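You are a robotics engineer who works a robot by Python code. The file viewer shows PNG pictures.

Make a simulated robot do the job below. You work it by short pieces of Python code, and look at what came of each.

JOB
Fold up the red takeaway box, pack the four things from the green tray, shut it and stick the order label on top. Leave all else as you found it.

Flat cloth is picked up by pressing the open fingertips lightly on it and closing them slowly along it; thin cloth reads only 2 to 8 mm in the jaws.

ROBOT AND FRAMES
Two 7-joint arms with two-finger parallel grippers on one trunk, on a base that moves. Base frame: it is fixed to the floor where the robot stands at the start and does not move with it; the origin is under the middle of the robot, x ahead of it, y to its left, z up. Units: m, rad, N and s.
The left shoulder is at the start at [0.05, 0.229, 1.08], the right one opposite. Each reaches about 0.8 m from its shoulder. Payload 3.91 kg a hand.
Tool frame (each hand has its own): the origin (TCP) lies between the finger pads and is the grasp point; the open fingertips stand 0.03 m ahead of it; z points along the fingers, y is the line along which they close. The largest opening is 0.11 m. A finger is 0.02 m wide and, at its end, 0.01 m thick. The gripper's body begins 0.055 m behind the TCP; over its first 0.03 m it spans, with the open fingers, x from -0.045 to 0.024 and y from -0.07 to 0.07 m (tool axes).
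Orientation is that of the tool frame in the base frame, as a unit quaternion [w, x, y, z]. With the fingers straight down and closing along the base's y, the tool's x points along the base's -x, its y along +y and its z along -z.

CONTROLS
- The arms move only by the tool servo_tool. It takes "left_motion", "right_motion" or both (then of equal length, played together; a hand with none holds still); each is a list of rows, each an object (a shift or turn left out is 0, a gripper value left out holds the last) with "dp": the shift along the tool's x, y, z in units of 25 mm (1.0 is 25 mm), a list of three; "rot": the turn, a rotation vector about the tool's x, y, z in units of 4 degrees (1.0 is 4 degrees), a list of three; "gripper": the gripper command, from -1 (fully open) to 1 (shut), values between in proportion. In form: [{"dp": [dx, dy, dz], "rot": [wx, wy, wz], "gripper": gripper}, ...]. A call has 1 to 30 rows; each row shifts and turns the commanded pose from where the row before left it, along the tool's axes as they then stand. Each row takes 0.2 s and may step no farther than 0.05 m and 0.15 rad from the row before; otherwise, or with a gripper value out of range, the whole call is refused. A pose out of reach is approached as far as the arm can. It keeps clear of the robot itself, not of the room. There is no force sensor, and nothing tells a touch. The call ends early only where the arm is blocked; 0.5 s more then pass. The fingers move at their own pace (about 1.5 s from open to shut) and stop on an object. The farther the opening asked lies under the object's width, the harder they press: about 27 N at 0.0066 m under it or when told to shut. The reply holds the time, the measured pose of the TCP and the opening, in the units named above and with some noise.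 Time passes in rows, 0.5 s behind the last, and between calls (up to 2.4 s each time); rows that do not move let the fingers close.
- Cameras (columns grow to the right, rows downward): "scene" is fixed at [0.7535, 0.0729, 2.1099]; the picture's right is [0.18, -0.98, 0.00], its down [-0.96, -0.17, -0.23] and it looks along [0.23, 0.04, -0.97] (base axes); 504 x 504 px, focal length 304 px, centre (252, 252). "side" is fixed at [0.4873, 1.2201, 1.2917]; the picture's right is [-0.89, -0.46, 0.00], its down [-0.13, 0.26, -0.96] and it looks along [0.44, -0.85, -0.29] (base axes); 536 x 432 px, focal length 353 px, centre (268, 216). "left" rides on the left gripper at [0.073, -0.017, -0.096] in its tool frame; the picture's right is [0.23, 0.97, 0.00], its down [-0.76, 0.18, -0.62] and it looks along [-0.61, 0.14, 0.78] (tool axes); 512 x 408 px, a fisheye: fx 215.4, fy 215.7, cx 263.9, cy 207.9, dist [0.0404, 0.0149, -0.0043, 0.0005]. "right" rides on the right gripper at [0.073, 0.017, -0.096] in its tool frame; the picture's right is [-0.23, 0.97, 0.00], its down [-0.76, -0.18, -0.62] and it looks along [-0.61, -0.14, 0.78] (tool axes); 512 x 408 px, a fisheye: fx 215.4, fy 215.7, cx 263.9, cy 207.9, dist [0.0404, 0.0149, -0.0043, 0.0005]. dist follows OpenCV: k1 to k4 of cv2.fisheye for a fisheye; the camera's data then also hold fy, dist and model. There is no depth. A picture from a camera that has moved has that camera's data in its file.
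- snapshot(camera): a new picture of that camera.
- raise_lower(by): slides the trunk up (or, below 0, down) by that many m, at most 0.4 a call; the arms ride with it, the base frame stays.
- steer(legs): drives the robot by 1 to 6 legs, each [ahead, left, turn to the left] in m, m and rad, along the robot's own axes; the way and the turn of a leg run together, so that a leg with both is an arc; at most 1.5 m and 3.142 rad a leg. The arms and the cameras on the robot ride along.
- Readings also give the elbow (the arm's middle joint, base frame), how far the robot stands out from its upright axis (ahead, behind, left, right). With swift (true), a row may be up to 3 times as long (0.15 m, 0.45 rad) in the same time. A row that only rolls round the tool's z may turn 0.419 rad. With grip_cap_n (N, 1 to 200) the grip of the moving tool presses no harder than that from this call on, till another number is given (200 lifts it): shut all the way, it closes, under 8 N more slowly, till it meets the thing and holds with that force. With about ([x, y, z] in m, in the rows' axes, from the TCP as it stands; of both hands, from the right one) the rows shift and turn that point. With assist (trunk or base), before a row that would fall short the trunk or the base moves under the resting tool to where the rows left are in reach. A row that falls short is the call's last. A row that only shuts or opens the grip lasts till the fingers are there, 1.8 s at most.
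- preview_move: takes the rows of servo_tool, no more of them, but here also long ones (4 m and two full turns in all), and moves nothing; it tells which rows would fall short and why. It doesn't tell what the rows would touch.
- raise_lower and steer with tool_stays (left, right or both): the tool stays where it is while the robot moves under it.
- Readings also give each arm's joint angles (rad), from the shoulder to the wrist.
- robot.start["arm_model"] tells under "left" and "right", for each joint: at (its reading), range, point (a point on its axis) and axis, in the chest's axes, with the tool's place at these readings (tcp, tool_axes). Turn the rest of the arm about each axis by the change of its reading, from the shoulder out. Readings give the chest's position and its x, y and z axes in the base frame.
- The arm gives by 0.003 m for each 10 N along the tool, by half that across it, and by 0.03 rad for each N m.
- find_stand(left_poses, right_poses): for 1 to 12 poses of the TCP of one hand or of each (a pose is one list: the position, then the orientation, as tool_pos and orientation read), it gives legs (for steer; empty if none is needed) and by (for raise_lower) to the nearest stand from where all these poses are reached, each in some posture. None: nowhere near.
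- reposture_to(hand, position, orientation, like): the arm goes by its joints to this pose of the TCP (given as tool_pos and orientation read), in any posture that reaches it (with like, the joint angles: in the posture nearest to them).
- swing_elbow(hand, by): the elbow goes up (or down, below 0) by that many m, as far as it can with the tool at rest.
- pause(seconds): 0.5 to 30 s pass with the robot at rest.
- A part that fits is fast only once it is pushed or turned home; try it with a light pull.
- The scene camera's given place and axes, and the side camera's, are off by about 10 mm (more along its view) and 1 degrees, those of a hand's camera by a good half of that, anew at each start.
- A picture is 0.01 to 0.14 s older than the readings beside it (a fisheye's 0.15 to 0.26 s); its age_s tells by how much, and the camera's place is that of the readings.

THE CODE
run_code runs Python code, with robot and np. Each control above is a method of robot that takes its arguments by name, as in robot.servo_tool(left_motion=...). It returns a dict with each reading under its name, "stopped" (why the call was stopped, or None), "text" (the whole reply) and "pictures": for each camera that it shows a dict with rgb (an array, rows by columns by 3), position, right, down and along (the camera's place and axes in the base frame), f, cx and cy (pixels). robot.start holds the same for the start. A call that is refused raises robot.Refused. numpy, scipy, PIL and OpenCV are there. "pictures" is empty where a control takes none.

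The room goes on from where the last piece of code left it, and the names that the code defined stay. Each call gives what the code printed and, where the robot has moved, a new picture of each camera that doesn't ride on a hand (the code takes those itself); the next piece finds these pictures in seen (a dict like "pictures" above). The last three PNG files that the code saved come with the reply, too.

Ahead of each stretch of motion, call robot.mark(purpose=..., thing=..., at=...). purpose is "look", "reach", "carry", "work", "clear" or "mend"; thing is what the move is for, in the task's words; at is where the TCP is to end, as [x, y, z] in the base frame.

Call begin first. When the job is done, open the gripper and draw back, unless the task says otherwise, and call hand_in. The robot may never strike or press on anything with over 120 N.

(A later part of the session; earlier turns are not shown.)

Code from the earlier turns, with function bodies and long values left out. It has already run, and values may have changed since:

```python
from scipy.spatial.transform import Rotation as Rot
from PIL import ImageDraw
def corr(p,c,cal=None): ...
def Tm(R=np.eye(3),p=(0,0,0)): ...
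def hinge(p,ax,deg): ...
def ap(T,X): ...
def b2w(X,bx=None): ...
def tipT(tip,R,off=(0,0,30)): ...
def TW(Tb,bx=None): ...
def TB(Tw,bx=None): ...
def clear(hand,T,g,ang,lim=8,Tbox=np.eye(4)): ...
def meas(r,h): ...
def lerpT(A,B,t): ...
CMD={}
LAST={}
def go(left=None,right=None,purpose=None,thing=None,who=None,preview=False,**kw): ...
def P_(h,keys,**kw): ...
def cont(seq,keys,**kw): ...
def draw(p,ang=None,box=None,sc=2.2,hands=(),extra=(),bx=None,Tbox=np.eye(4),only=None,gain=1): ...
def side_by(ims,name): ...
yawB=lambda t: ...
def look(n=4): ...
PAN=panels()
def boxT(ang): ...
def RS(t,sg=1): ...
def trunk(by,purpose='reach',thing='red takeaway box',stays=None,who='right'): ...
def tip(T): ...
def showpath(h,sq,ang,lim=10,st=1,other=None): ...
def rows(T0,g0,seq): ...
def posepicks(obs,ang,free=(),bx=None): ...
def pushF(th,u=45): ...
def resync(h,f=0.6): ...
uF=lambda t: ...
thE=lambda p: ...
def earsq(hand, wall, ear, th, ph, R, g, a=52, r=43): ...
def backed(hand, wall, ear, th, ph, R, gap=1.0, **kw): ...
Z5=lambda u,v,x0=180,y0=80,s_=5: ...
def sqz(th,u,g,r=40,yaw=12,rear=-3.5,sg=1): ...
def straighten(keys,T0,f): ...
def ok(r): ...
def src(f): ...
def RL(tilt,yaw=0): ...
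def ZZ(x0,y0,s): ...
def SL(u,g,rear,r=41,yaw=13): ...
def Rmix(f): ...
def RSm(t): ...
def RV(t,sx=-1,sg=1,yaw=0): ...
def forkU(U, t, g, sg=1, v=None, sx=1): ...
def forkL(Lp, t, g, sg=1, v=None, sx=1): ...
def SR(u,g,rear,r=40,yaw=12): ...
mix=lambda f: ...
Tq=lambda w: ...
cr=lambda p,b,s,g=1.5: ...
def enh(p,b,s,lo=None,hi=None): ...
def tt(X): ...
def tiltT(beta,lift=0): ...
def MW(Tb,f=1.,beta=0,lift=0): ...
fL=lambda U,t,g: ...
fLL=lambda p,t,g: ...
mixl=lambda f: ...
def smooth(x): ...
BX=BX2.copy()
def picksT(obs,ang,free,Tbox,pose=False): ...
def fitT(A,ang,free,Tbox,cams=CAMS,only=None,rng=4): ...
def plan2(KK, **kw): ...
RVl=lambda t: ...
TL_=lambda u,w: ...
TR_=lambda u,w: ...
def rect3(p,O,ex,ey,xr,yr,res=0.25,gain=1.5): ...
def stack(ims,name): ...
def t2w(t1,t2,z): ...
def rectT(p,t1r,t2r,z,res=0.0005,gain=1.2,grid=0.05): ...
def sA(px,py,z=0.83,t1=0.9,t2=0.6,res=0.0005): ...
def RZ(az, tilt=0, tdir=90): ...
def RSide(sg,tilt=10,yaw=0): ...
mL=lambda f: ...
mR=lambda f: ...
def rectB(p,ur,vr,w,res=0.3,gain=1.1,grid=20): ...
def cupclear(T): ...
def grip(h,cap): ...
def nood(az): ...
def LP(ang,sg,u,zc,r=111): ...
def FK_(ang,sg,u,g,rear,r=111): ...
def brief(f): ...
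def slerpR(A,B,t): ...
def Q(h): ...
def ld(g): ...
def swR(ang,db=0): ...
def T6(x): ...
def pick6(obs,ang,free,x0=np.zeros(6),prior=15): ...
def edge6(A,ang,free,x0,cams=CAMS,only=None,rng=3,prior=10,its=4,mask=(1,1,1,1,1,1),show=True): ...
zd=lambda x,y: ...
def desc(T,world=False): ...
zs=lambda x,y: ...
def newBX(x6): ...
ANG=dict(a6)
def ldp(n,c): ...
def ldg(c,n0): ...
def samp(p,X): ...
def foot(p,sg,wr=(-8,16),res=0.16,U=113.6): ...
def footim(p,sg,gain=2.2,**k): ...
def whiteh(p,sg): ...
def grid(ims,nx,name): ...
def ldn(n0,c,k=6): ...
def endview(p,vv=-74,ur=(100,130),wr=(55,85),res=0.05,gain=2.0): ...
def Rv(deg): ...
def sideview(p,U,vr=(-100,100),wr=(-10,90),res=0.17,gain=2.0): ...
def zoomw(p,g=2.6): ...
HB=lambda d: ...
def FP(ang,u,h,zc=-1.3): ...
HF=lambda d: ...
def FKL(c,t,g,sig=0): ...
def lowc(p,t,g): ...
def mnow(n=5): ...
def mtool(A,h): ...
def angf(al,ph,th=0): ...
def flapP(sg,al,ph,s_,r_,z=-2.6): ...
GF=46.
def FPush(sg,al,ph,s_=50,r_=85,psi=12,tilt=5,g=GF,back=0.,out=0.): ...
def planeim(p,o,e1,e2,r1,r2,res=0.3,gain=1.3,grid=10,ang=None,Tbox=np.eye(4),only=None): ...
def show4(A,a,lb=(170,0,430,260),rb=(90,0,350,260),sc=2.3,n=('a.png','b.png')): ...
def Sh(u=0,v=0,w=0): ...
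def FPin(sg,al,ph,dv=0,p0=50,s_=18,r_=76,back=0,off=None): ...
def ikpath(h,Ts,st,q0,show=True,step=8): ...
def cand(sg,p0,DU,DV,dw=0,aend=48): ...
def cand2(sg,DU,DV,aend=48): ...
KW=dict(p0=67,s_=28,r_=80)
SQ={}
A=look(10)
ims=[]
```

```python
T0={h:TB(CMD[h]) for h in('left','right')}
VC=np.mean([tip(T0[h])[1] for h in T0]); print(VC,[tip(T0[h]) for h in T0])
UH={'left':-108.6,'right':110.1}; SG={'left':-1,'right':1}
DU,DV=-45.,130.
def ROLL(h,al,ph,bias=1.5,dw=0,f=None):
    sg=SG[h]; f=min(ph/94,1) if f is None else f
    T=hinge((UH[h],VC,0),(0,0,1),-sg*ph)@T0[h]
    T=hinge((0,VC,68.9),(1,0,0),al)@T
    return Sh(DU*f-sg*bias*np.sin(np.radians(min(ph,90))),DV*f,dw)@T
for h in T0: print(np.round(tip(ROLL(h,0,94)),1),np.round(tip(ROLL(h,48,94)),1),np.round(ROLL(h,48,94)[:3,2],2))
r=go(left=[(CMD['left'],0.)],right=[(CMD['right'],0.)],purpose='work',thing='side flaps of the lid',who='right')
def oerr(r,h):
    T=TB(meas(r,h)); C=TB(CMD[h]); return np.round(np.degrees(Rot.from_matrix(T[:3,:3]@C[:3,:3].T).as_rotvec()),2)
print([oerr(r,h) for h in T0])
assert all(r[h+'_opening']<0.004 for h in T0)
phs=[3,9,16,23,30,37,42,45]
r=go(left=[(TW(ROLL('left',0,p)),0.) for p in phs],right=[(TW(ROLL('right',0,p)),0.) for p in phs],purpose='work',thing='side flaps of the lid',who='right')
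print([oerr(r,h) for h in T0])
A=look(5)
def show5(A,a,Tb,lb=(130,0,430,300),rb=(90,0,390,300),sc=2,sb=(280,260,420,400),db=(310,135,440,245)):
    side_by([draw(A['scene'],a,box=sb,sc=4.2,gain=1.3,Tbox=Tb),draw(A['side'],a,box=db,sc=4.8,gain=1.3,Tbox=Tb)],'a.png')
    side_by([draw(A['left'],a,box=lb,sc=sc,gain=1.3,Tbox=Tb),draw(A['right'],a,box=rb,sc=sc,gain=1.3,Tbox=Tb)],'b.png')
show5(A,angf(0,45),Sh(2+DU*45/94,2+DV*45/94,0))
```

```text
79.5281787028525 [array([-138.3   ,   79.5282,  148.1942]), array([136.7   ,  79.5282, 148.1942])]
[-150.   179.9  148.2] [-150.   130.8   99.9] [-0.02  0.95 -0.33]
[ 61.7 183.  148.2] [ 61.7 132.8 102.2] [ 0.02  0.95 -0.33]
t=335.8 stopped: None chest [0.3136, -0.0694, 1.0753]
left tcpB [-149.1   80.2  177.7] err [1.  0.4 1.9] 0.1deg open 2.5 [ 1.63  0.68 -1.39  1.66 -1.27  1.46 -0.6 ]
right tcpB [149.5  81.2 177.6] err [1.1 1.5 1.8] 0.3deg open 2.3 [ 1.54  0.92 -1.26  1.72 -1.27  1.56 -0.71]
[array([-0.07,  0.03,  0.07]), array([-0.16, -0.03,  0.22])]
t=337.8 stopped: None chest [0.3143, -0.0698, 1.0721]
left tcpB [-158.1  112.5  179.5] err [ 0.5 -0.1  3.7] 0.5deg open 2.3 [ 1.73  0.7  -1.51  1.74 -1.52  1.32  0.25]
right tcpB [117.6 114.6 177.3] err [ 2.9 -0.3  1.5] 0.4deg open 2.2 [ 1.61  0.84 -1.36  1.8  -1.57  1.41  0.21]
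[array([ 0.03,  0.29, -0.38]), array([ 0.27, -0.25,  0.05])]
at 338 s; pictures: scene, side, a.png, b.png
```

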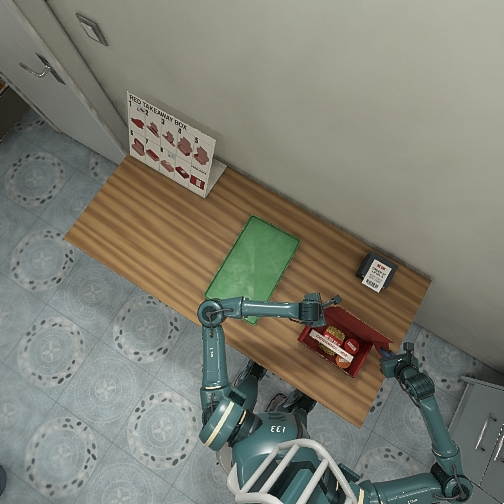

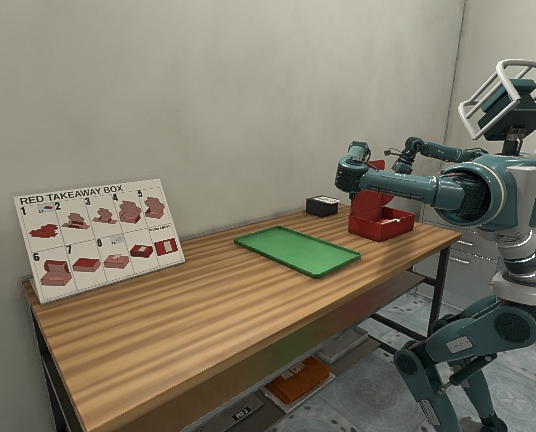

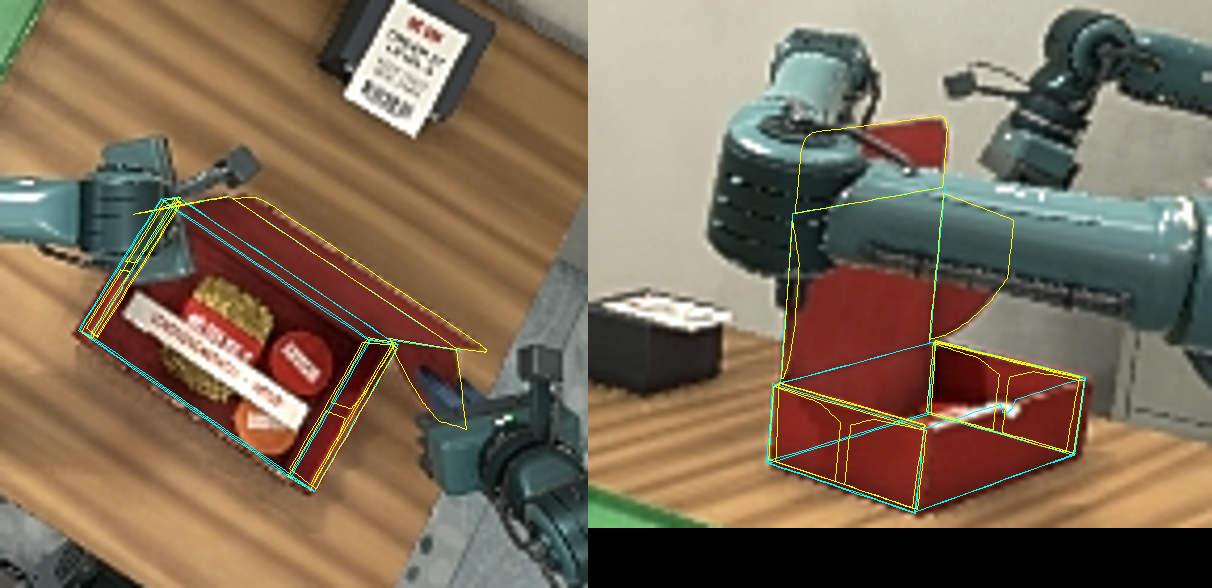

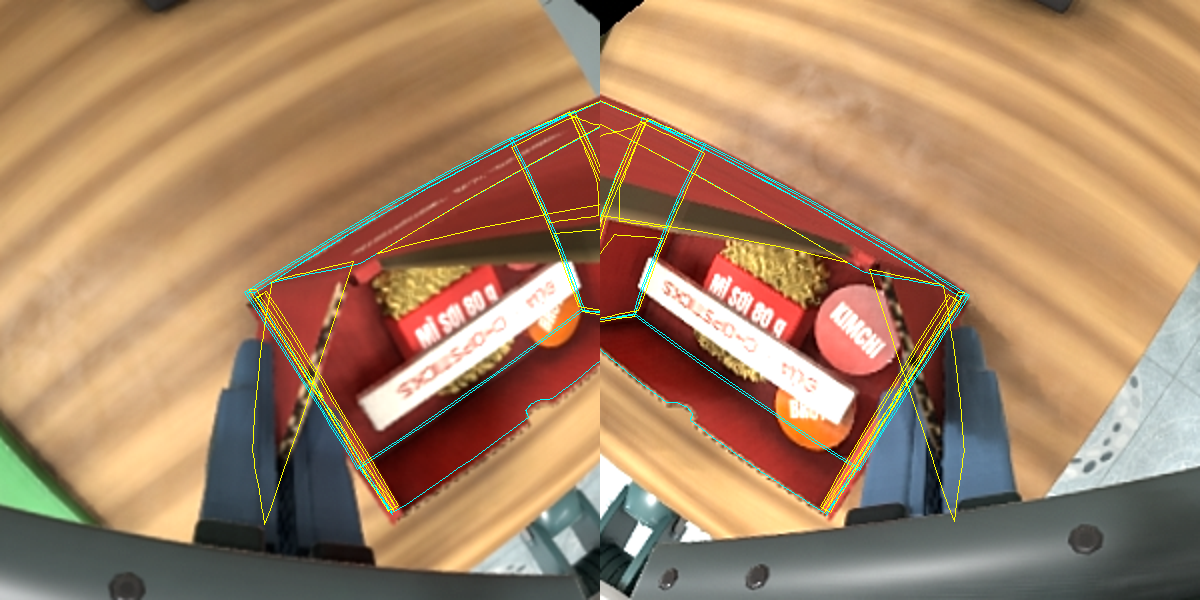

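```python
path=[(0,48),(0,54),(0,61),(0,68),(0,75),(0,82),(1,88),(3.5,92.5),(8,94),(13.5,94),(19,94),(24.5,94),(30,94),(35.5,94),(41,94),(46,94),(50,94),(52,94)]
mk=lambda h:[(TW(ROLL(h,a,p,bias=1.1,dw=-1.0*a/52)),0.) for a,p in path]
r=go(left=mk('left'),right=mk('right'),preview=True)
if 'every row' in r['text']:
    r=go(left=mk('left'),right=mk('right'),purpose='work',thing='lid with its side flaps',who='right')
    print([oerr(r,h) for h in T0])
    A=look(5)
    show5(A,angf(52,94),Sh(2+DU,2+DV,0),sb=(280,250,420,390),db=(300,135,430,245),lb=(60,0,460,300),rb=(60,0,460,300),sc=1.55)
```

```text
18 rows; every row is in reach
t=341.9 stopped: None chest [0.3141, -0.0695, 1.0719]
left tcpB [-150.6   97.7  105.7] err [-0.8 -2.2  4.6] 0.8deg open 2.3 [ 2.07  0.16 -2.54  2.19 -2.84  1.48  2.63]
right tcpB [ 63.  101.9 106.4] err [1.5 0.1 2.8] 0.8deg open 2.2 [ 2.01  0.26 -2.47  2.2  -2.85  1.55  2.53]
[array([ 0.49, -0.07,  0.62]), array([ 0.54,  0.26, -0.5 ])]
at 342 s; pictures: scene, side, a.png, b.png
```

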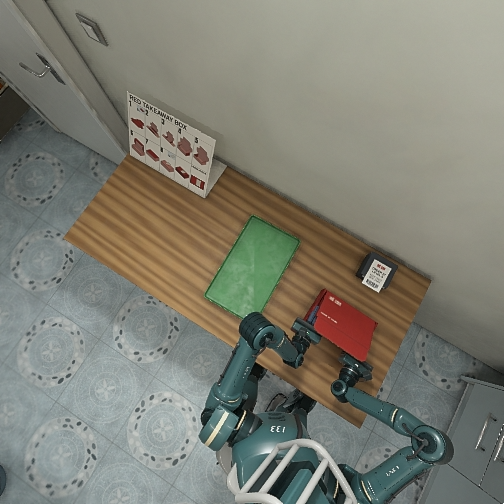

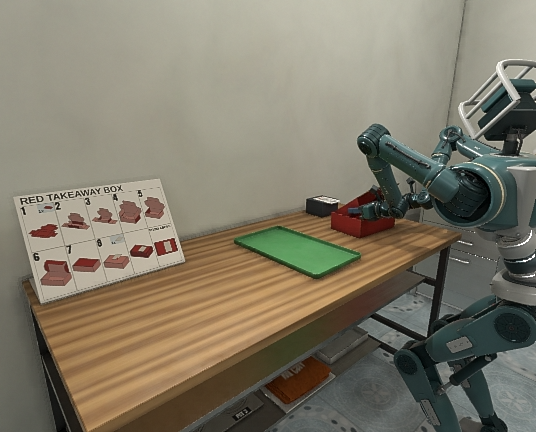

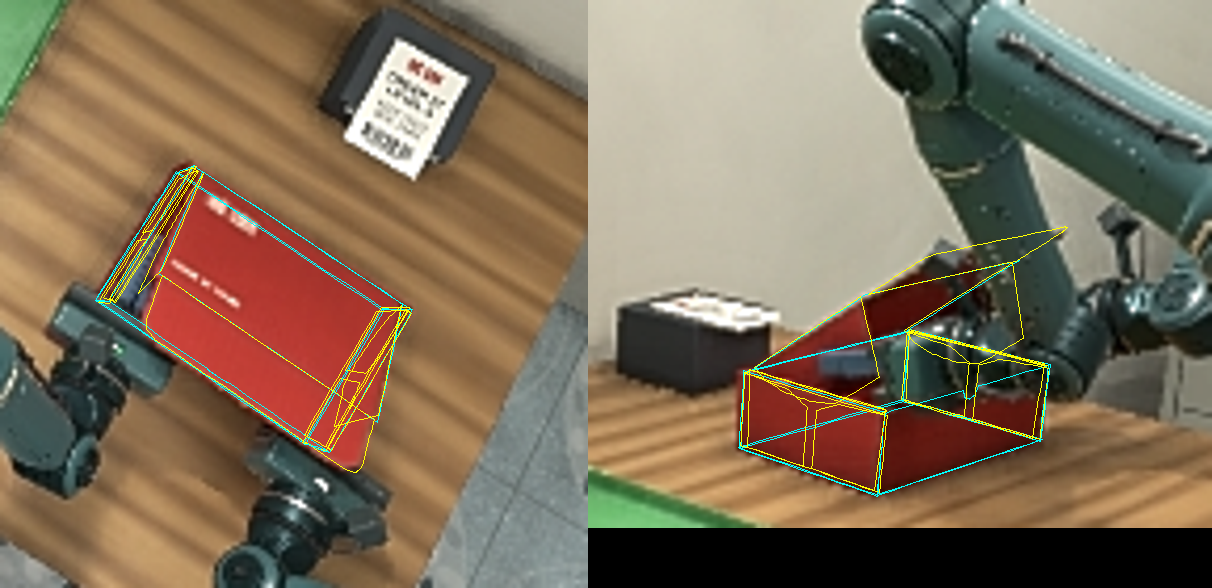

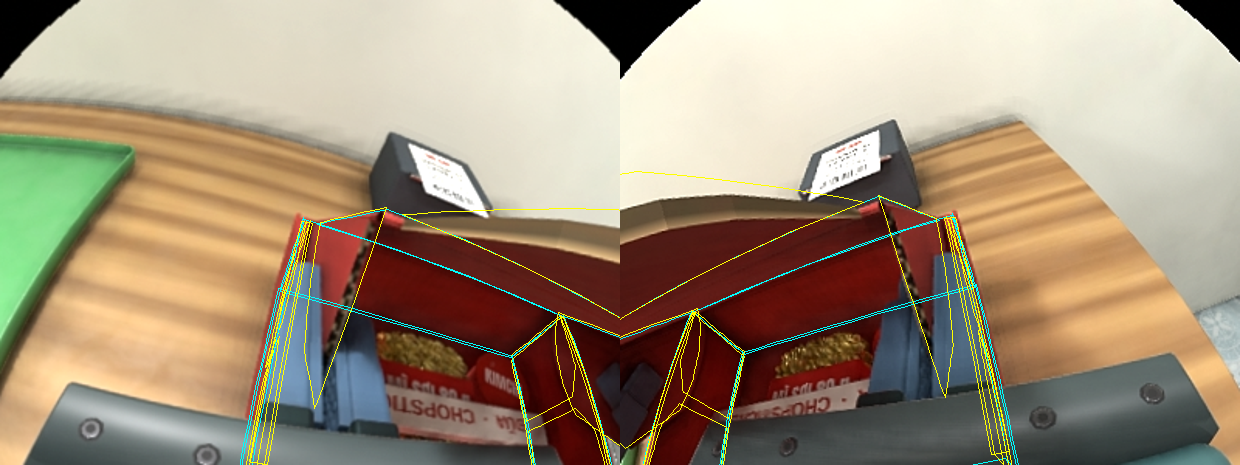

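```python
BX_4=list(BX)
o=b2w(np.array([[2+DU,2+DV,0]]))[0]; BX[0],BX[1]=o[0],o[1]
ANG.update(lid=52,dL=94,dR=94,B=89)
A=look(8)
side_by([rectB(A['scene'],(-150,150),(-110,110),72,res=0.5,gain=1.5),planeim(A['side'],(-122.5,0,0),(0,1,0),(0,0,1),(-130,110),(-20,220),res=0.45,gain=1.8)],'a.png')
side_by([rectB(A['left'],(-140,-70),(-20,100),73,res=0.15,gain=1.3,grid=10),rectB(A['right'],(70,140),(-20,100),73,res=0.15,gain=1.3,grid=10)],'b.png')
for h in('left','right'): print(h,np.round(tip(mtool(A,h)),1),np.round(tip(TB(CMD[h])),1))
print(LAST['r']['text'])
```

```text
left [-108.5   -4.6   97.8] [-107.4   -3.2   93.4]
right [106.7  -1.4  96.7] [105.1  -1.3  95.8]
time_s: 341.9
left_tool_pos: [0.8087, -0.1675, 0.9084]
left_orientation: [0.139, 0.78, -0.13, 0.596]
left_opening: 0.0023
left_joint angles: [2.072, 0.161, -2.545, 2.192, -2.843, 1.48, 2.627]
left_elbow: [0.72, 0.0495, 1.2036]
right_tool_pos: [0.7245, -0.3639, 0.9091]
right_orientation: [0.117, 0.764, -0.203, 0.601]
right_opening: 0.0022
right_joint angles: [2.007, 0.255, -2.47, 2.204, -2.854, 1.546, 2.532]
right_elbow: [0.5047, -0.4693, 1.1851]
left joints allow a turn about the tool's z of: [5.585, -0.349]
right joints allow a turn about the tool's z of: [0.524, -5.585]
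trunk travel left (down, up): [-0.293, 0.21]
robot x, y, heading: [0.3125, -0.0742, -0.399]
stands out: [0.528, 0.295, 0.334, 0.361]
chest position: [0.3141, -0.0695, 1.0719]
chest axes: [[0.9221, -0.387, 0.0007], [0.387, 0.9221, -0.0001], [-0.0006, 0.0003, 1.0]]
at 342 s; pictures: a.png, b.png
```

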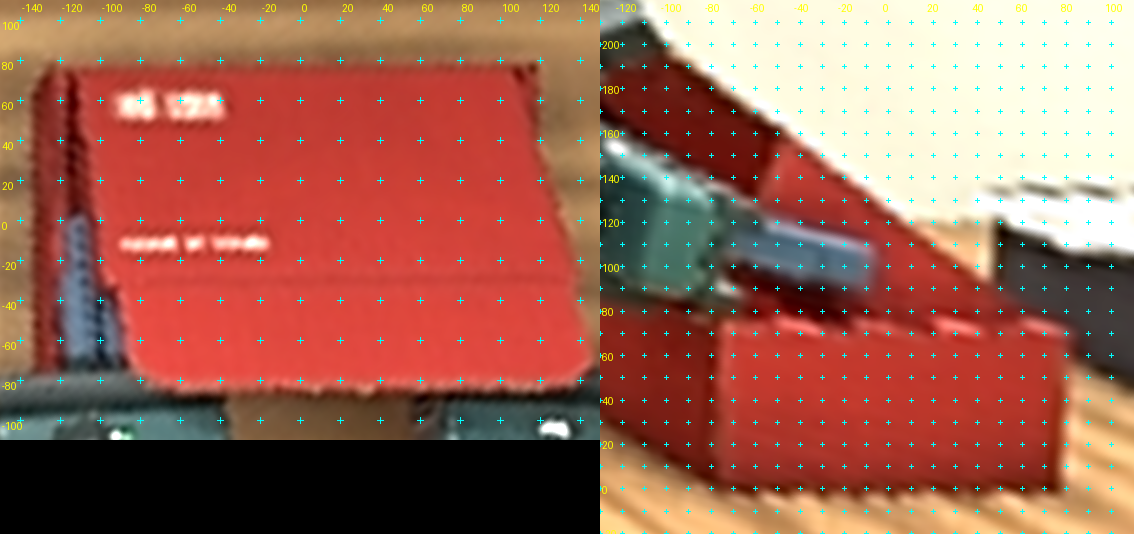

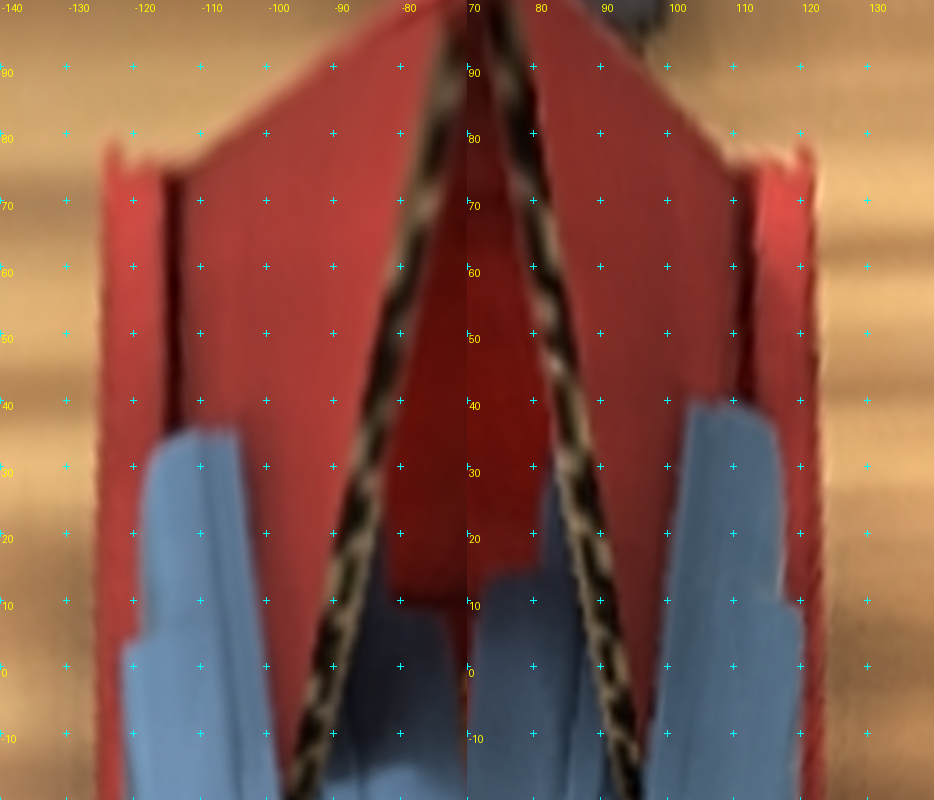

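```python
BX_5=list(BX)
o=b2w(np.array([[-1.3,1.0,0]]))[0]; BX[0],BX[1]=o[0],o[1]
ANG.update(lid=52.3,dL=88,dR=88,B=88.7,F=89.5,tuck=0)
UO=np.array([-0.9,-0.4,-2.4])
def aa(al,th=0,**k):
    a=dict(ANG); a.update(lid=al,tuck=th); a.update(k); return a
def FORK(al,gapL=1.5,gapB=1.5,rL=72,wB=48,ut=-58,tilt=7,out=0,off=None,**k):
    BT=boxT(aa(al,**k))
    PL=ap(BT['lid'],[ut,149.3+rL,-2.6-gapL])[0]; PB=ap(BT['B'],[ut,77.1+wB,-2.6-gapB])[0]
    g=np.linalg.norm(PL-PB); y=(PL-PB)/g; z=np.array([1.,0,0]); x=np.cross(y,z)
    if x[2]<0: x=-x; y=-y
    c,s1=np.cos(np.radians(tilt)),np.sin(np.radians(tilt)); z2=z*c-x*s1; x2=x*c+z*s1
    T=tipT((PL+PB)/2-z2*out,np.c_[x2,y,z2],off=(-10,0,30)); T[:3,3]+=UO if off is None else off
    return T,g
def TPIN(al,th,s_=45,ut=87.5,out=0,dn=0,off=None,**k):
    # right hand from the side on the tuck; camera on the crease side
    z=np.array([-1.,0,0]); x=np.array([0,-1.,0]); R=np.c_[x,np.cross(z,x),z]
    T=boxT(aa(al,th,**k))['tuck']@tipT((ut+out,298.8+s_,-1.3+dn),R); T[:3,3]+=UO if off is None else off
    return T
TL=TB(CMD['left']); zL=TL[:3,2]
TF,gF=FORK(52.3)
print(np.round(TF,2),gF)
def mv(T,d): T=T.copy(); T[:3,3]+=np.array(d,float); return T
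R_a=TL[:3,:3]; R_b=TF[:3,:3]
p1=tip(TL)-zL*58+np.array([-3,0,3.])
keys=[(mv(TL,-zL*30+np.array([-2.5,0,2])),22.),(tipT(p1,slerpR(R_a,R_b,.02)),22.),(tipT(p1+np.array([-38,-4,6]),slerpR(R_a,R_b,.2)),30.),(tipT((-178,-15,122),slerpR(R_a,R_b,.55)),60.),(FORK(52.3,gapL=9,gapB=7,out=95)[0],gF+10),(FORK(52.3,gapL=7,gapB=6,out=25)[0],FORK(52.3,gapL=7,gapB=6)[1])]
sL=[(CMD['left'],10.),(TW(mv(TL,(-1.5,0,1))),20.)]
sL=cont(sL,keys,mm=26,deg=7,rnd=0.7)
showpath('left',sL,ANG,lim=10)
r=go(left=sL,preview=True)
```

```text
[[  0.12   0.     0.99 -87.46]
 [  0.78  -0.62  -0.1   63.04]
 [  0.61   0.79  -0.08  88.49]
 [  0.     0.     0.     1.  ]] 91.2854239587554
[-106.   -4.   93.] 10 {'dL': 'F-:-1'} tab 75.0 
[-108.   -4.   94.] 20 {'dL': 'F-:6'} tab 76.0 
[-108.  -15.   98.] 21 {'dL': 'F-:6'} tab 79.3 
[-108.  -35.  104.] 22 {'dL': 'f-:8'} tab 85.7 
[-111.  -55.  110.] 22 {} tab 93.1 
[-122.  -61.  113.] 25 {} tab 98.7 
[-136.  -63.  116.] 28 {} tab 103.2 
[-147.  -60.  117.] 32 {} tab 103.5 
[-154.  -51.  118.] 38 {} tab 102.0 
[-160.  -41.  119.] 44 {} tab 100.2 
[-166.  -31.  120.] 50 {} tab 98.3 
[-173.  -22.  121.] 56 {} tab 96.4 
[-176.  -11.  120.] 62 {} tab 92.3 
[-172.    2.  116.] 68 {} tab 84.7 
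[-167.   16.  112.] 74 {} tab 76.5 
[-163.   29.  108.] 80 {} tab 66.9 
[-160.   43.  104.] 86 {} tab 57.2 
[-156.   56.  101.] 93 {} tab 47.6 
[-152.   68.   97.] 99 {} tab 38.6 
[-137.   73.   94.] 100 {} tab 33.4 
[-112.   70.   92.] 98 {} tab 31.4 
[-92.  68.  91.] 96 {} tab 29.9 
[-82.  67.  90.] 95 {} tab 29.1 
23 rows; left hand would fall short: row 6, 7, 8, 9, 10, 11, 12, 13, 14, 15, 16, 17, 18, 19, 20, 22 (row 6: joint 3, 5 at its end (1 is at the shoulder); short by 0.014 m and 0.087 rad; another posture of the arm reaches the last pose; with assist the robot looks for a place from which the rows are in reach)
at 342 s; pictures: scene, side
```

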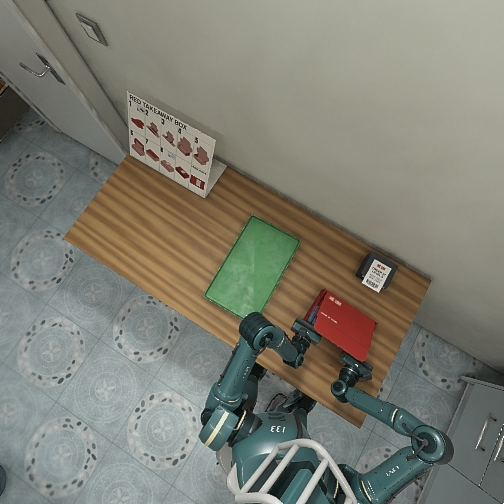

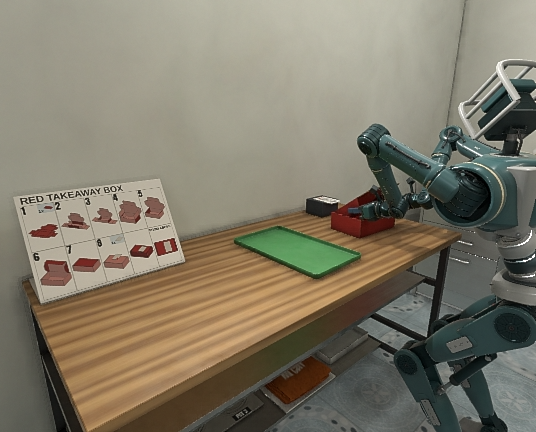

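```python
def YPR(sg,gam,p,rho=0):
    # sg=-1 left: yaw from +v toward the box's middle; rho rolls the camera toward the back
    g_,p_=np.radians(gam),np.radians(p); d=np.array([-sg*np.sin(g_),np.cos(g_),0])
    z=d*np.cos(p_)+np.array([0,0,-np.sin(p_)]); x=d*np.sin(p_)+np.array([0,0,np.cos(p_)])
    R=np.c_[x,np.cross(z,x),z]
    return R@Rot.from_euler('z',sg*rho,degrees=True).as_matrix()
print(np.round(YPR(-1,90,0,52),2),np.round(R_a,2))
keys=[(tipT(tip(TL)-zL*30+np.array([-2.5,0,2]),YPR(-1,-3,21)),22.),(tipT(p1,YPR(-1,0,32)),22.),(tipT(p1+np.array([-36,0,4]),YPR(-1,12,48)),28.),(tipT((-178,-20,118),YPR(-1,50,48,25)),55.),(tipT((-172,40,104),YPR(-1,82,24,48)),88.),(FORK(52.3,gapL=9,gapB=7,out=80)[0],gF+8),(FORK(52.3,gapL=6,gapB=5,out=15)[0],FORK(52.3,gapL=6,gapB=5)[1])]
sL=[(CMD['left'],10.),(TW(mv(TL,(-1.5,0,1))),20.)]
sL=cont(sL,keys,mm=26,deg=7.5,rnd=0.7)
showpath('left',sL,ANG,lim=10)
r=go(left=sL,preview=True)
```

```text
[[-0.    0.    1.  ]
 [ 0.79 -0.62  0.  ]
 [ 0.62  0.79  0.  ]] [[-0.07  1.   -0.02]
 [ 0.26  0.04  0.97]
 [ 0.96  0.06 -0.26]]
[-106.   -4.   93.] 10 {'dL': 'F-:-1'} tab 75.0 
[-108.   -4.   94.] 20 {'dL': 'F-:6'} tab 76.0 
[-108.  -15.   98.] 21 {'dL': 'F-:6'} tab 83.8 
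[-108.  -34.  103.] 22 {'dL': 'f-:8'} tab 95.4 
[-109.  -52.  109.] 22 {'dL': 'f-:9'} tab 101.5 
[-116.  -60.  112.] 23 {'dL': 'f+:9'} tab 105.2 
[-128.  -60.  114.] 25 {'dL': 'f+:8'} tab 107.3 
[-141.  -58.  115.] 28 {} tab 109.3 
[-152.  -50.  116.] 35 {} tab 108.8 
[-162.  -38.  116.] 42 {} tab 106.8 
[-172.  -27.  117.] 50 {} tab 104.4 
[-177.  -15.  116.] 58 {} tab 99.2 
[-175.   -2.  113.] 65 {} tab 90.9 
[-174.   10.  110.] 72 {} tab 82.3 
[-173.   23.  107.] 78 {} tab 73.8 
[-171.   35.  105.] 85 {} tab 65.7 
[-165.   46.  102.] 90 {} tab 58.2 
[-154.   57.   99.] 94 {} tab 51.5 
[-143.   67.   96.] 97 {} tab 41.9 
[-127.   71.   94.] 99 {} tab 33.3 
[-103.   69.   92.] 97 {} tab 30.6 
[-83.  66.  90.] 95 {} tab 28.9 
[-73.  65.  89.] 95 {'B': 'f-:9', 'lid': 'f+:8'} tab 28.1 
23 rows; every row is in reach
at 342 s; pictures: scene, side
```

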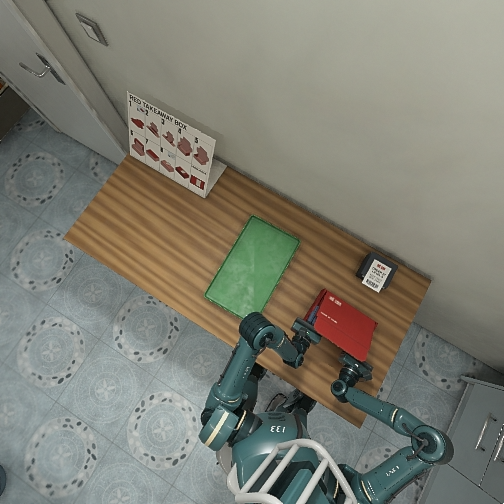

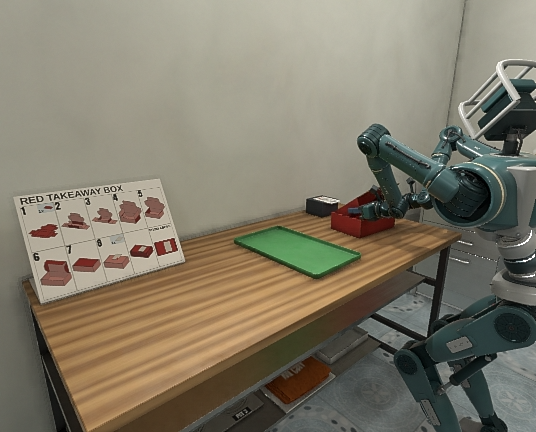

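```python
r=go(left=sL,purpose='reach',thing='lid of the red box')
A=look(6)
I4=np.eye(4)
show5(A,ANG,I4,sb=(280,250,420,390),db=(300,135,430,245),lb=(60,0,460,300),rb=(60,0,460,300),sc=1.55)
```

```text
t=347.2 stopped: None chest [0.3126, -0.0699, 1.0723]
left tcpB [-100.2   67.7   94.5] err [ 2.1 -0.1  3.4] 0.2deg open 94.8 [ 1.27  0.37 -1.5   0.58 -0.17  1.47 -0.9 ]
right tcpB [105.8 -31.3 106.2] err [-0.1 -0.   2.6] 0.4deg open 2.2 [ 2.01  0.25 -2.47  2.2  -2.86  1.54  2.53]
at 347 s; pictures: scene, side, a.png, b.png
```

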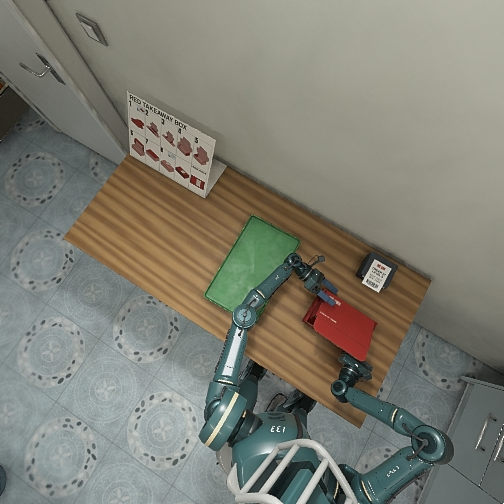

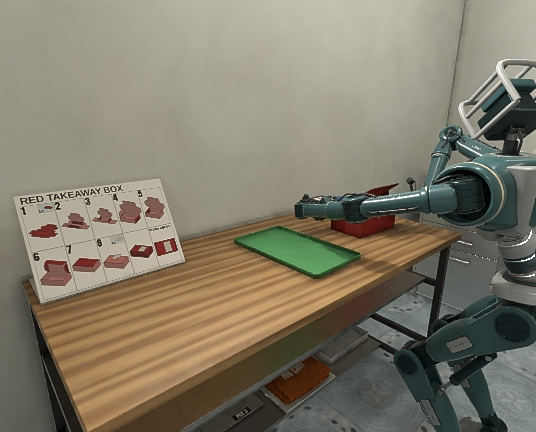

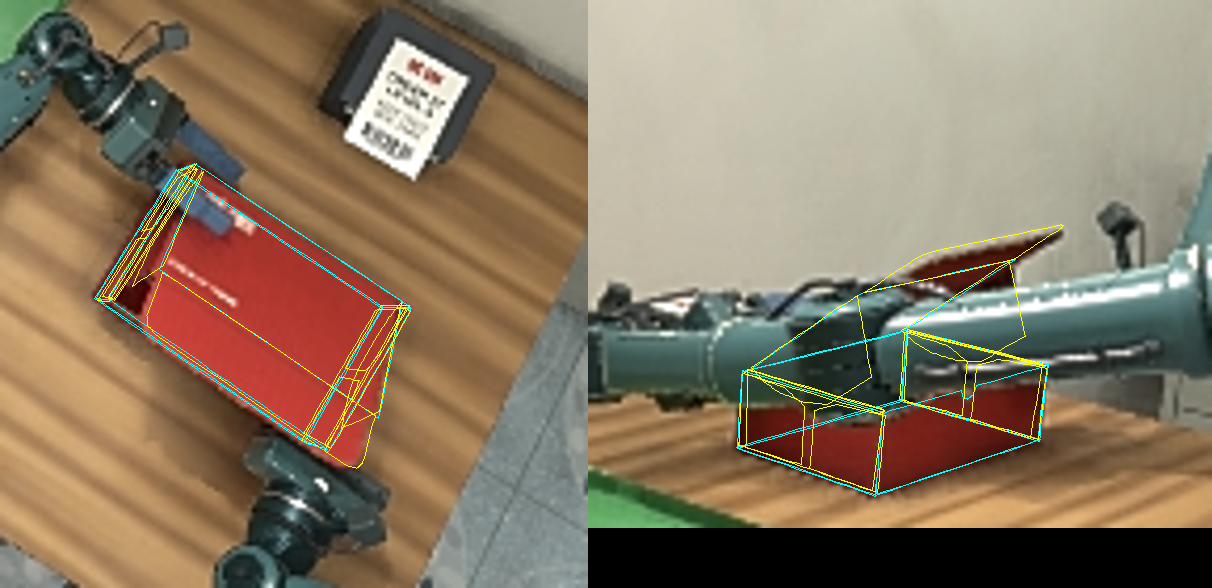

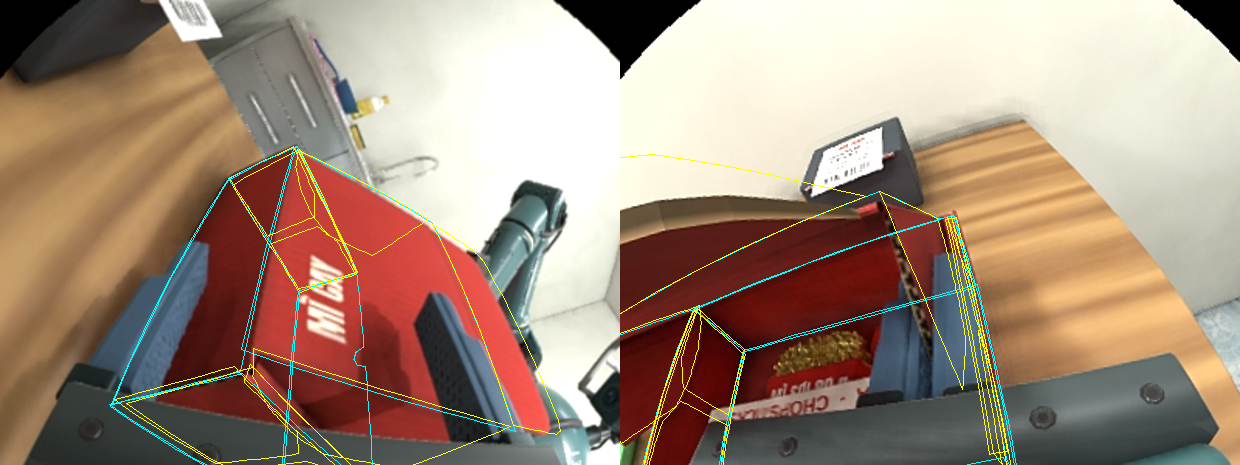

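```python
ANG.update(lid=53.3)
TR=TB(CMD['right']); zR=TR[:3,2]
print(np.round(TPIN(53.3,0)[:3,:3],2),np.round(YPR(1,90,0,126.7),2))
p1=tip(TR)-zR*58+np.array([3,0,3.])
keys=[(tipT(tip(TR)-zR*30+np.array([2.5,0,2]),YPR(1,-3,21)),22.),(tipT(p1,YPR(1,0,32)),22.),(tipT(p1+np.array([38,0,5]),YPR(1,12,48)),24.),(tipT((168,-64,145),YPR(1,55,48,50)),28.),(tipT((158,-72,178),YPR(1,85,18,108)),30.),(TPIN(53.3,0,out=32),30.)]
sR=[(CMD['right'],0.)]*2+[(CMD['right'],10.),(TW(mv(TR,(1.5,0,1))),20.)]
sR=cont(sR,keys,mm=26,deg=7.8,rnd=0.7)
showpath('right',sR,ANG,lim=10)
T,g=FORK(53.3,gapL=1.5,gapB=1.0)
sL=P_('left',[(T,g)],mm=7)
r=go(left=sL,right=sR,preview=True)
tp=[(53.3,0),(53.5,10),(54,25),(55,40),(56.5,55),(58,70),(59.5,85),(61,96),(62,100),(65,100),(67.5,100)]
sq=sR[::2]+[(TW(TPIN(a,t)),0.) for a,t in tp]
sq2=[sL[-1]]*len(sR[::2])+[(TW(FORK(a)[0]),FORK(a)[1]) for a,t in tp]
sq2+=[(TW(FORK(a)[0]),FORK(a)[1]) for a in(75,83,90,92)]
r=go(left=sq2,right=sq,preview=True)
for a,t in tp:
    print(a,t,np.round(tip(TPIN(a,t,off=0))),clear('right',TPIN(a,t,off=0),2.6,aa(a,t),lim=9),np.round(ap(boxT(aa(a,t))['tuck'],[0,366,-2.6])[0],1))
```

```text
[[ 0.    0.   -1.  ]
 [ 0.79 -0.62  0.  ]
 [-0.62 -0.79  0.  ]] [[ 0.  -0.  -1. ]
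 [ 0.8 -0.6  0. ]
 [-0.6 -0.8  0. ]]
[106.  -2.  96.] 0 {'dR': 'F+:-5'} tab 77.5 
[106.  -2.  96.] 0 {'dR': 'F+:-5'} tab 77.5 
[106.  -2.  96.] 10 {'dR': 'F+:-0'} tab 77.5 
[108.  -2.  97.] 20 {'dR': 'F+:6'} tab 78.5 
[108. -13. 100.] 21 {'dR': 'F+:7'} tab 86.2 
[108. -32. 106.] 22 {'dR': 'f+:8'} tab 97.9 
[109. -50. 111.] 22 {} tab 104.1 
[117. -58. 115.] 22 {'dR': 'f-:7'} tab 108.1 
[131. -58. 117.] 23 {'dR': 'f-:7'} tab 110.6 
[144. -58. 119.] 24 {} tab 113.6 
[151. -59. 124.] 25 {} tab 116.5 
[156. -61. 130.] 26 {} tab 119.8 
[161. -62. 136.] 27 {} tab 123.7 
[166. -63. 142.] 28 {} tab 127.9 
[167. -65. 147.] 28 {} tab 131.0 
[165. -67. 151.] 28 {} tab 133.5 
[163. -68. 155.] 29 {} tab 136.7 
[162. -69. 159.] 29 {} tab 140.5 
[161. -70. 164.] 29 {} tab 144.6 
[159. -71. 169.] 30 {} tab 145.8 
[158. -72. 174.] 30 {} tab 140.4 
[153. -72. 179.] 30 {} tab 135.2 
[143. -73. 182.] 30 {} tab 129.9 
[132. -74. 185.] 30 {} tab 123.4 
[123. -75. 187.] 30 {} tab 112.3 
[119. -75. 188.] 30 {} tab 107.1 
26 rows; every row is in reach
28 rows; every row is in reach
53.3 0 [ 88. -75. 191.] {'tuck': 'f+:0'} [  0.  -91.2 205.3]
53.5 10 [ 88. -79. 183.] {'tuck': 'f+:0'} [  0.  -98.2 195. ]
54 25 [ 88. -84. 171.] {'tuck': 'f+:-0'} [   0.  -105.6  177.1]
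55 40 [ 88. -87. 156.] {'tuck': 'f+:-0'} [   0.  -108.9  156.3]
56.5 55 [ 88. -86. 141.] {'tuck': 'f+:-0'} [   0.  -107.5  134.2]
58 70 [ 87. -82. 126.] {'tuck': 'f+:0'} [   0.  -100.9  113.8]
59.5 85 [ 87. -75. 114.] {'tuck': 'f+:0', 'dR': 'F+:7'} [  0.  -89.6  96.6]
61 96 [ 88. -69. 105.] {'tuck': 'f+:0', 'dR': 'f+:3'} [  0.  -79.2  85.6]
62 100 [ 88. -67. 102.] {'tuck': 'f+:-0', 'dR': 'f+:0'} [  0.  -75.1  81.1]
65 100 [ 88. -68.  94.] {'tuck': 'f+:-0', 'oR': 'F+:8', 'sR': 'F+:8', 'iR': 'F+:7', 'dR': 'f+:0'} [  0.  -75.4  73. ]
67.5 100 [ 88. -69.  88.] {'F': 'f-:8', 'tuck': 'f+:0', 'eFR': 'F+:6', 'oR': 'F+:2', 'sR': 'F+:2', 'iR': 'F+:1', 'dR': 'f+:0'} [  0.  -75.3  66.3]
at 347 s; pictures: scene, side
```

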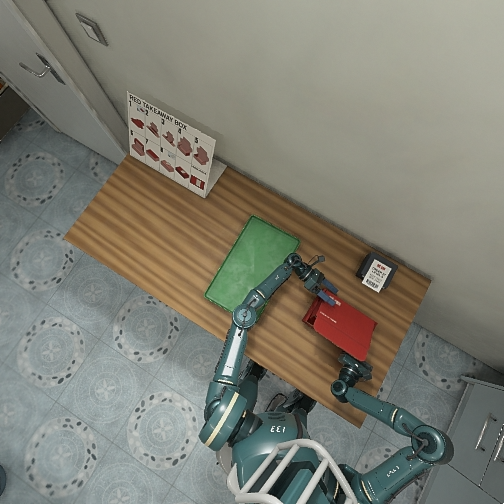

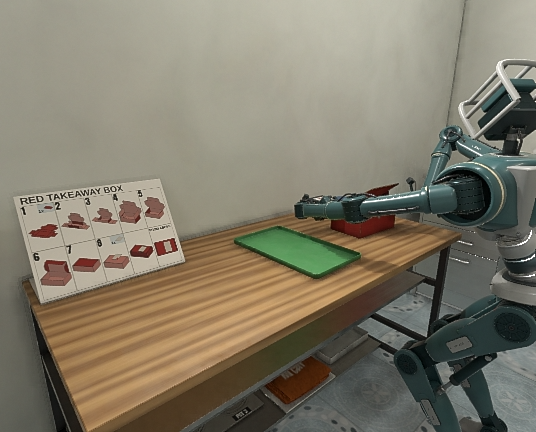

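```python
r=go(left=sL,right=sR,purpose='reach',thing='tuck flap of the lid',who='right')
A=look(6)
show5(A,ANG,I4,sb=(280,250,420,390),db=(300,135,430,245),lb=(60,0,460,300),rb=(60,0,460,300),sc=1.55)
```

```text
t=352.8 stopped: None chest [0.3146, -0.0702, 1.0745]
left tcpB [-86.1  61.8  91.7] err [ 1.3 -0.5  3.6] 0.1deg open 90.9 [ 1.28  0.39 -1.56  0.66 -0.12  1.4  -0.94]
right tcpB [148.3 -76.4 190.1] err [-0.3 -1.4  1.9] 0.2deg open 29.5 [ 1.55  1.14 -1.8   1.78  0.13  0.91  0.35]
at 353 s; pictures: scene, side, a.png, b.png
```

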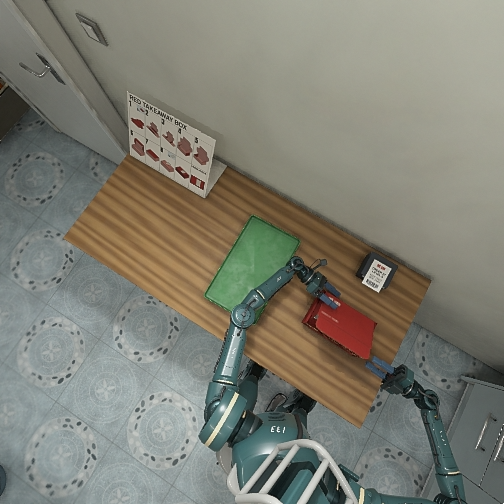

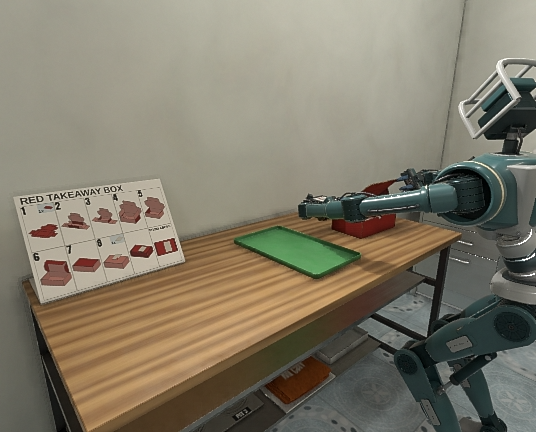

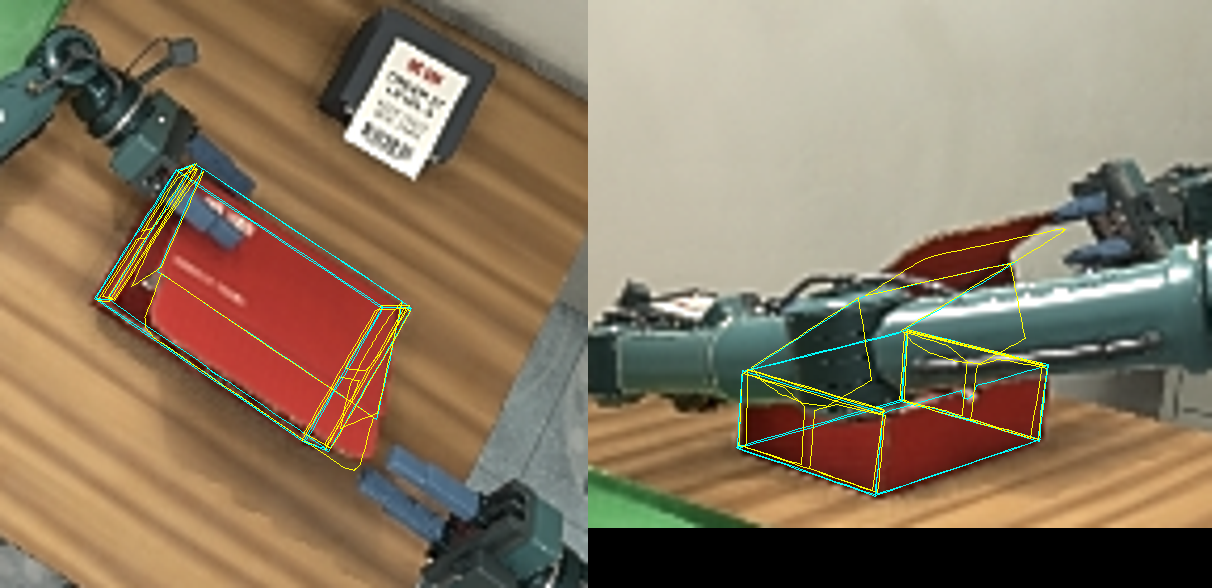

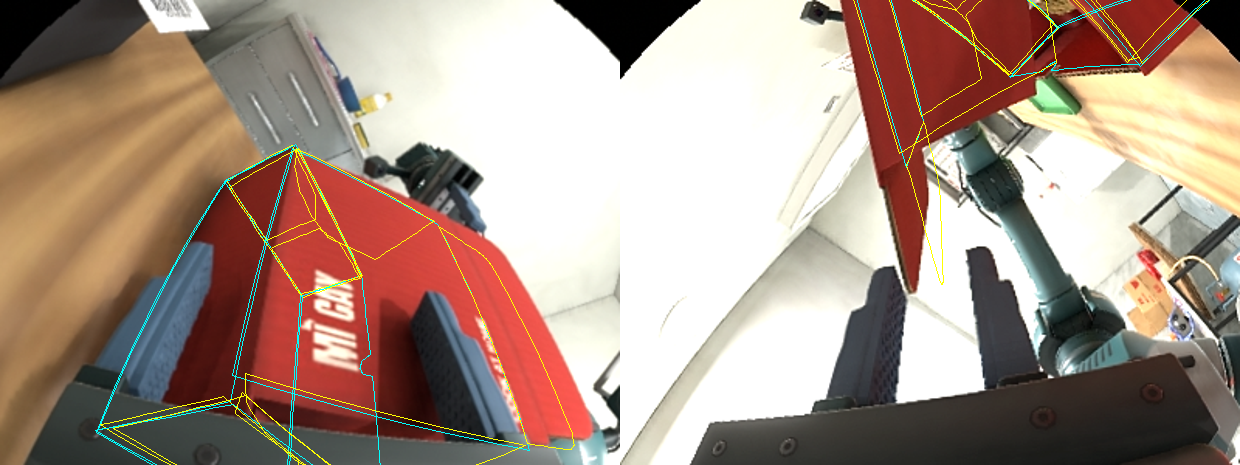

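```python
A=look(10)
def plov(p,u0,r1,r2,ang,keys,res=0.2,gain=1.6,grid=10):
    I=planeim(p,(u0,0,0),(0,1,0),(0,0,1),r1,r2,res=res,gain=gain,grid=grid); d=ImageDraw.Draw(I)
    q=corr(p,p['name']); C=TB(Tm(np.eye(3),q['position']))[:3,3]; BT=boxT(ang)
    for k in keys:
        for z in(0,-2.6):
            X=ap(BT[k],np.c_[np.array(PAN[k][3],float),np.full(len(PAN[k][3]),z)])
            t=(u0-C[0])/(X[:,0]-C[0]); Y=C+(X-C)*t[:,None]
            pts=[((y[1]-r1[0])/res,(r2[1]-y[2])/res) for y in Y]; d.line(pts+pts[:1],fill=(0,255,0))
    return I
a=aa(49.3)
side_by([planeim(A['right'],(108,0,0),(0,1,0),(0,0,1),(-110,30),(50,230),res=0.23,gain=1.7),plov(A['right'],108,(-110,30),(50,230),a,['tuck','dR','oR'],res=0.23)],'a.png')
print(np.round(TB(Tm(np.eye(3),corr(A['right'],'right')['position']))[:3,3],1),np.round(tip(mtool(A,'right')),1))
```

```text
[243.9 -30.8 131.7] [118.6 -77.4 190.4]
at 353 s; pictures: a.png
```

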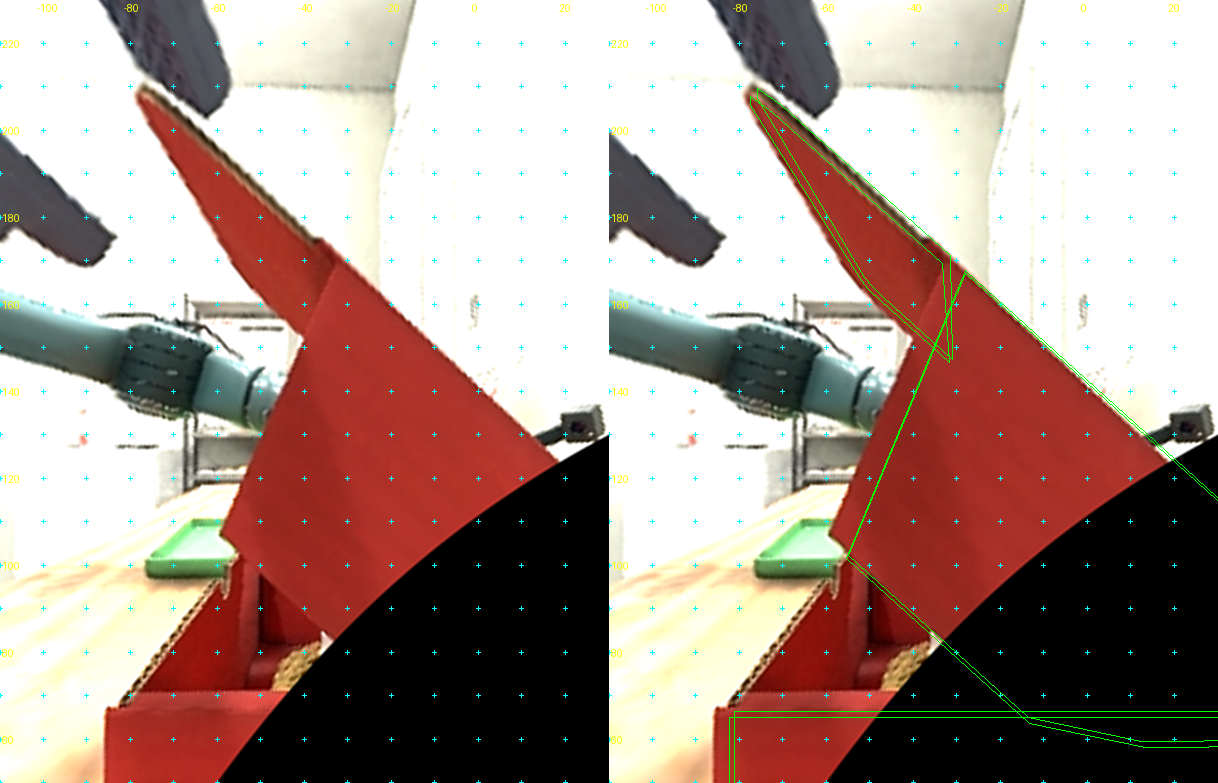

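```python
HH=np.array([75.3,72.4]); RC=150.5; ER=np.array([0.,-1.9,2.1])
def TP(e,th,s_=48.5,ut=88.5,dn=0,ds=0,dr=0):
    a=np.radians(e); b=np.radians(e-th); t=np.array([-np.cos(b),np.sin(b)]); n=np.array([np.sin(b),np.cos(b)])
    P=HH+(RC+dr)*np.array([-np.cos(a),np.sin(a)])+(s_+ds)*t+dn*n
    z=np.array([-1.,0,0]); x=np.r_[0,-t]
    return tipT(np.r_[ut,P]-ER,np.c_[x,np.cross(z,x),z])
print(np.round(tip(TP(42.2,0)),1),np.round(tip(TB(CMD['right'])),1))
sq=P_('right',[(TP(42.2,0,ut=113),28.),(TP(42.2,0),16.)],mm=9,rnd=0.5)
showpath('right',sq,aa(48),lim=10)
r=go(right=sq,purpose='reach',thing='tuck flap of the lid')
A=look(6)
def fingov(p,h,g,box,sc,gain=1.6):
    T=mtool({h:p},h); ex=[]
    for sgn in(1,-1):
        ex.append(ap(T,[[x,sgn*g/2,z] for x,z in((10,30),(-10,30),(-10,-30),(10,-30))]))
        ex.append(ap(T,[[10,sgn*(g/2+y),z] for y,z in((0,30),(10,30),(10,3),(16,3),(16,-30),(0,-30))]))
    return draw(p,None,box=box,sc=sc,gain=gain,extra=ex)
side_by([fingov(A['right'],'right',r['right_opening']*1000,(190,90,330,280),4.2),planeim(A['right'],(108,0,0),(0,1,0),(0,0,1),(-110,20),(60,230),res=0.213,gain=1.7)],'a.png')
```

```text
[ 88.5 -70.2 204. ] [118.6 -74.9 188.2]
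[117. -74. 191.] 30 {} tab 109.4 
[115. -72. 197.] 29 {} tab 113.9 
[112. -71. 203.] 28 {} tab 118.4 
[105. -70. 204.] 24 {'tuck': 'f-:8'} tab 119.2 
[ 98. -70. 204.] 20 {'tuck': 'f-:6'} tab 119.2 
[ 92. -70. 204.] 17 {'tuck': 'f-:5'} tab 119.2 
[ 88. -70. 204.] 16 {'tuck': 'f-:4'} tab 119.2 
t=354.7 stopped: None chest [0.3128, -0.0697, 1.0729]
left tcpB [-86.2  61.9  91.9] err [ 1.3 -0.4  3.8] 0.3deg open 90.9 [ 1.29  0.39 -1.57  0.67 -0.11  1.4  -0.94]
right tcpB [117.4 -71.6 206.2] err [-1.1 -1.4  2.2] 0.3deg open 15.7 [ 1.62  1.07 -1.84  1.8   0.18  0.83  0.44]
at 355 s; pictures: scene, side, a.png
```

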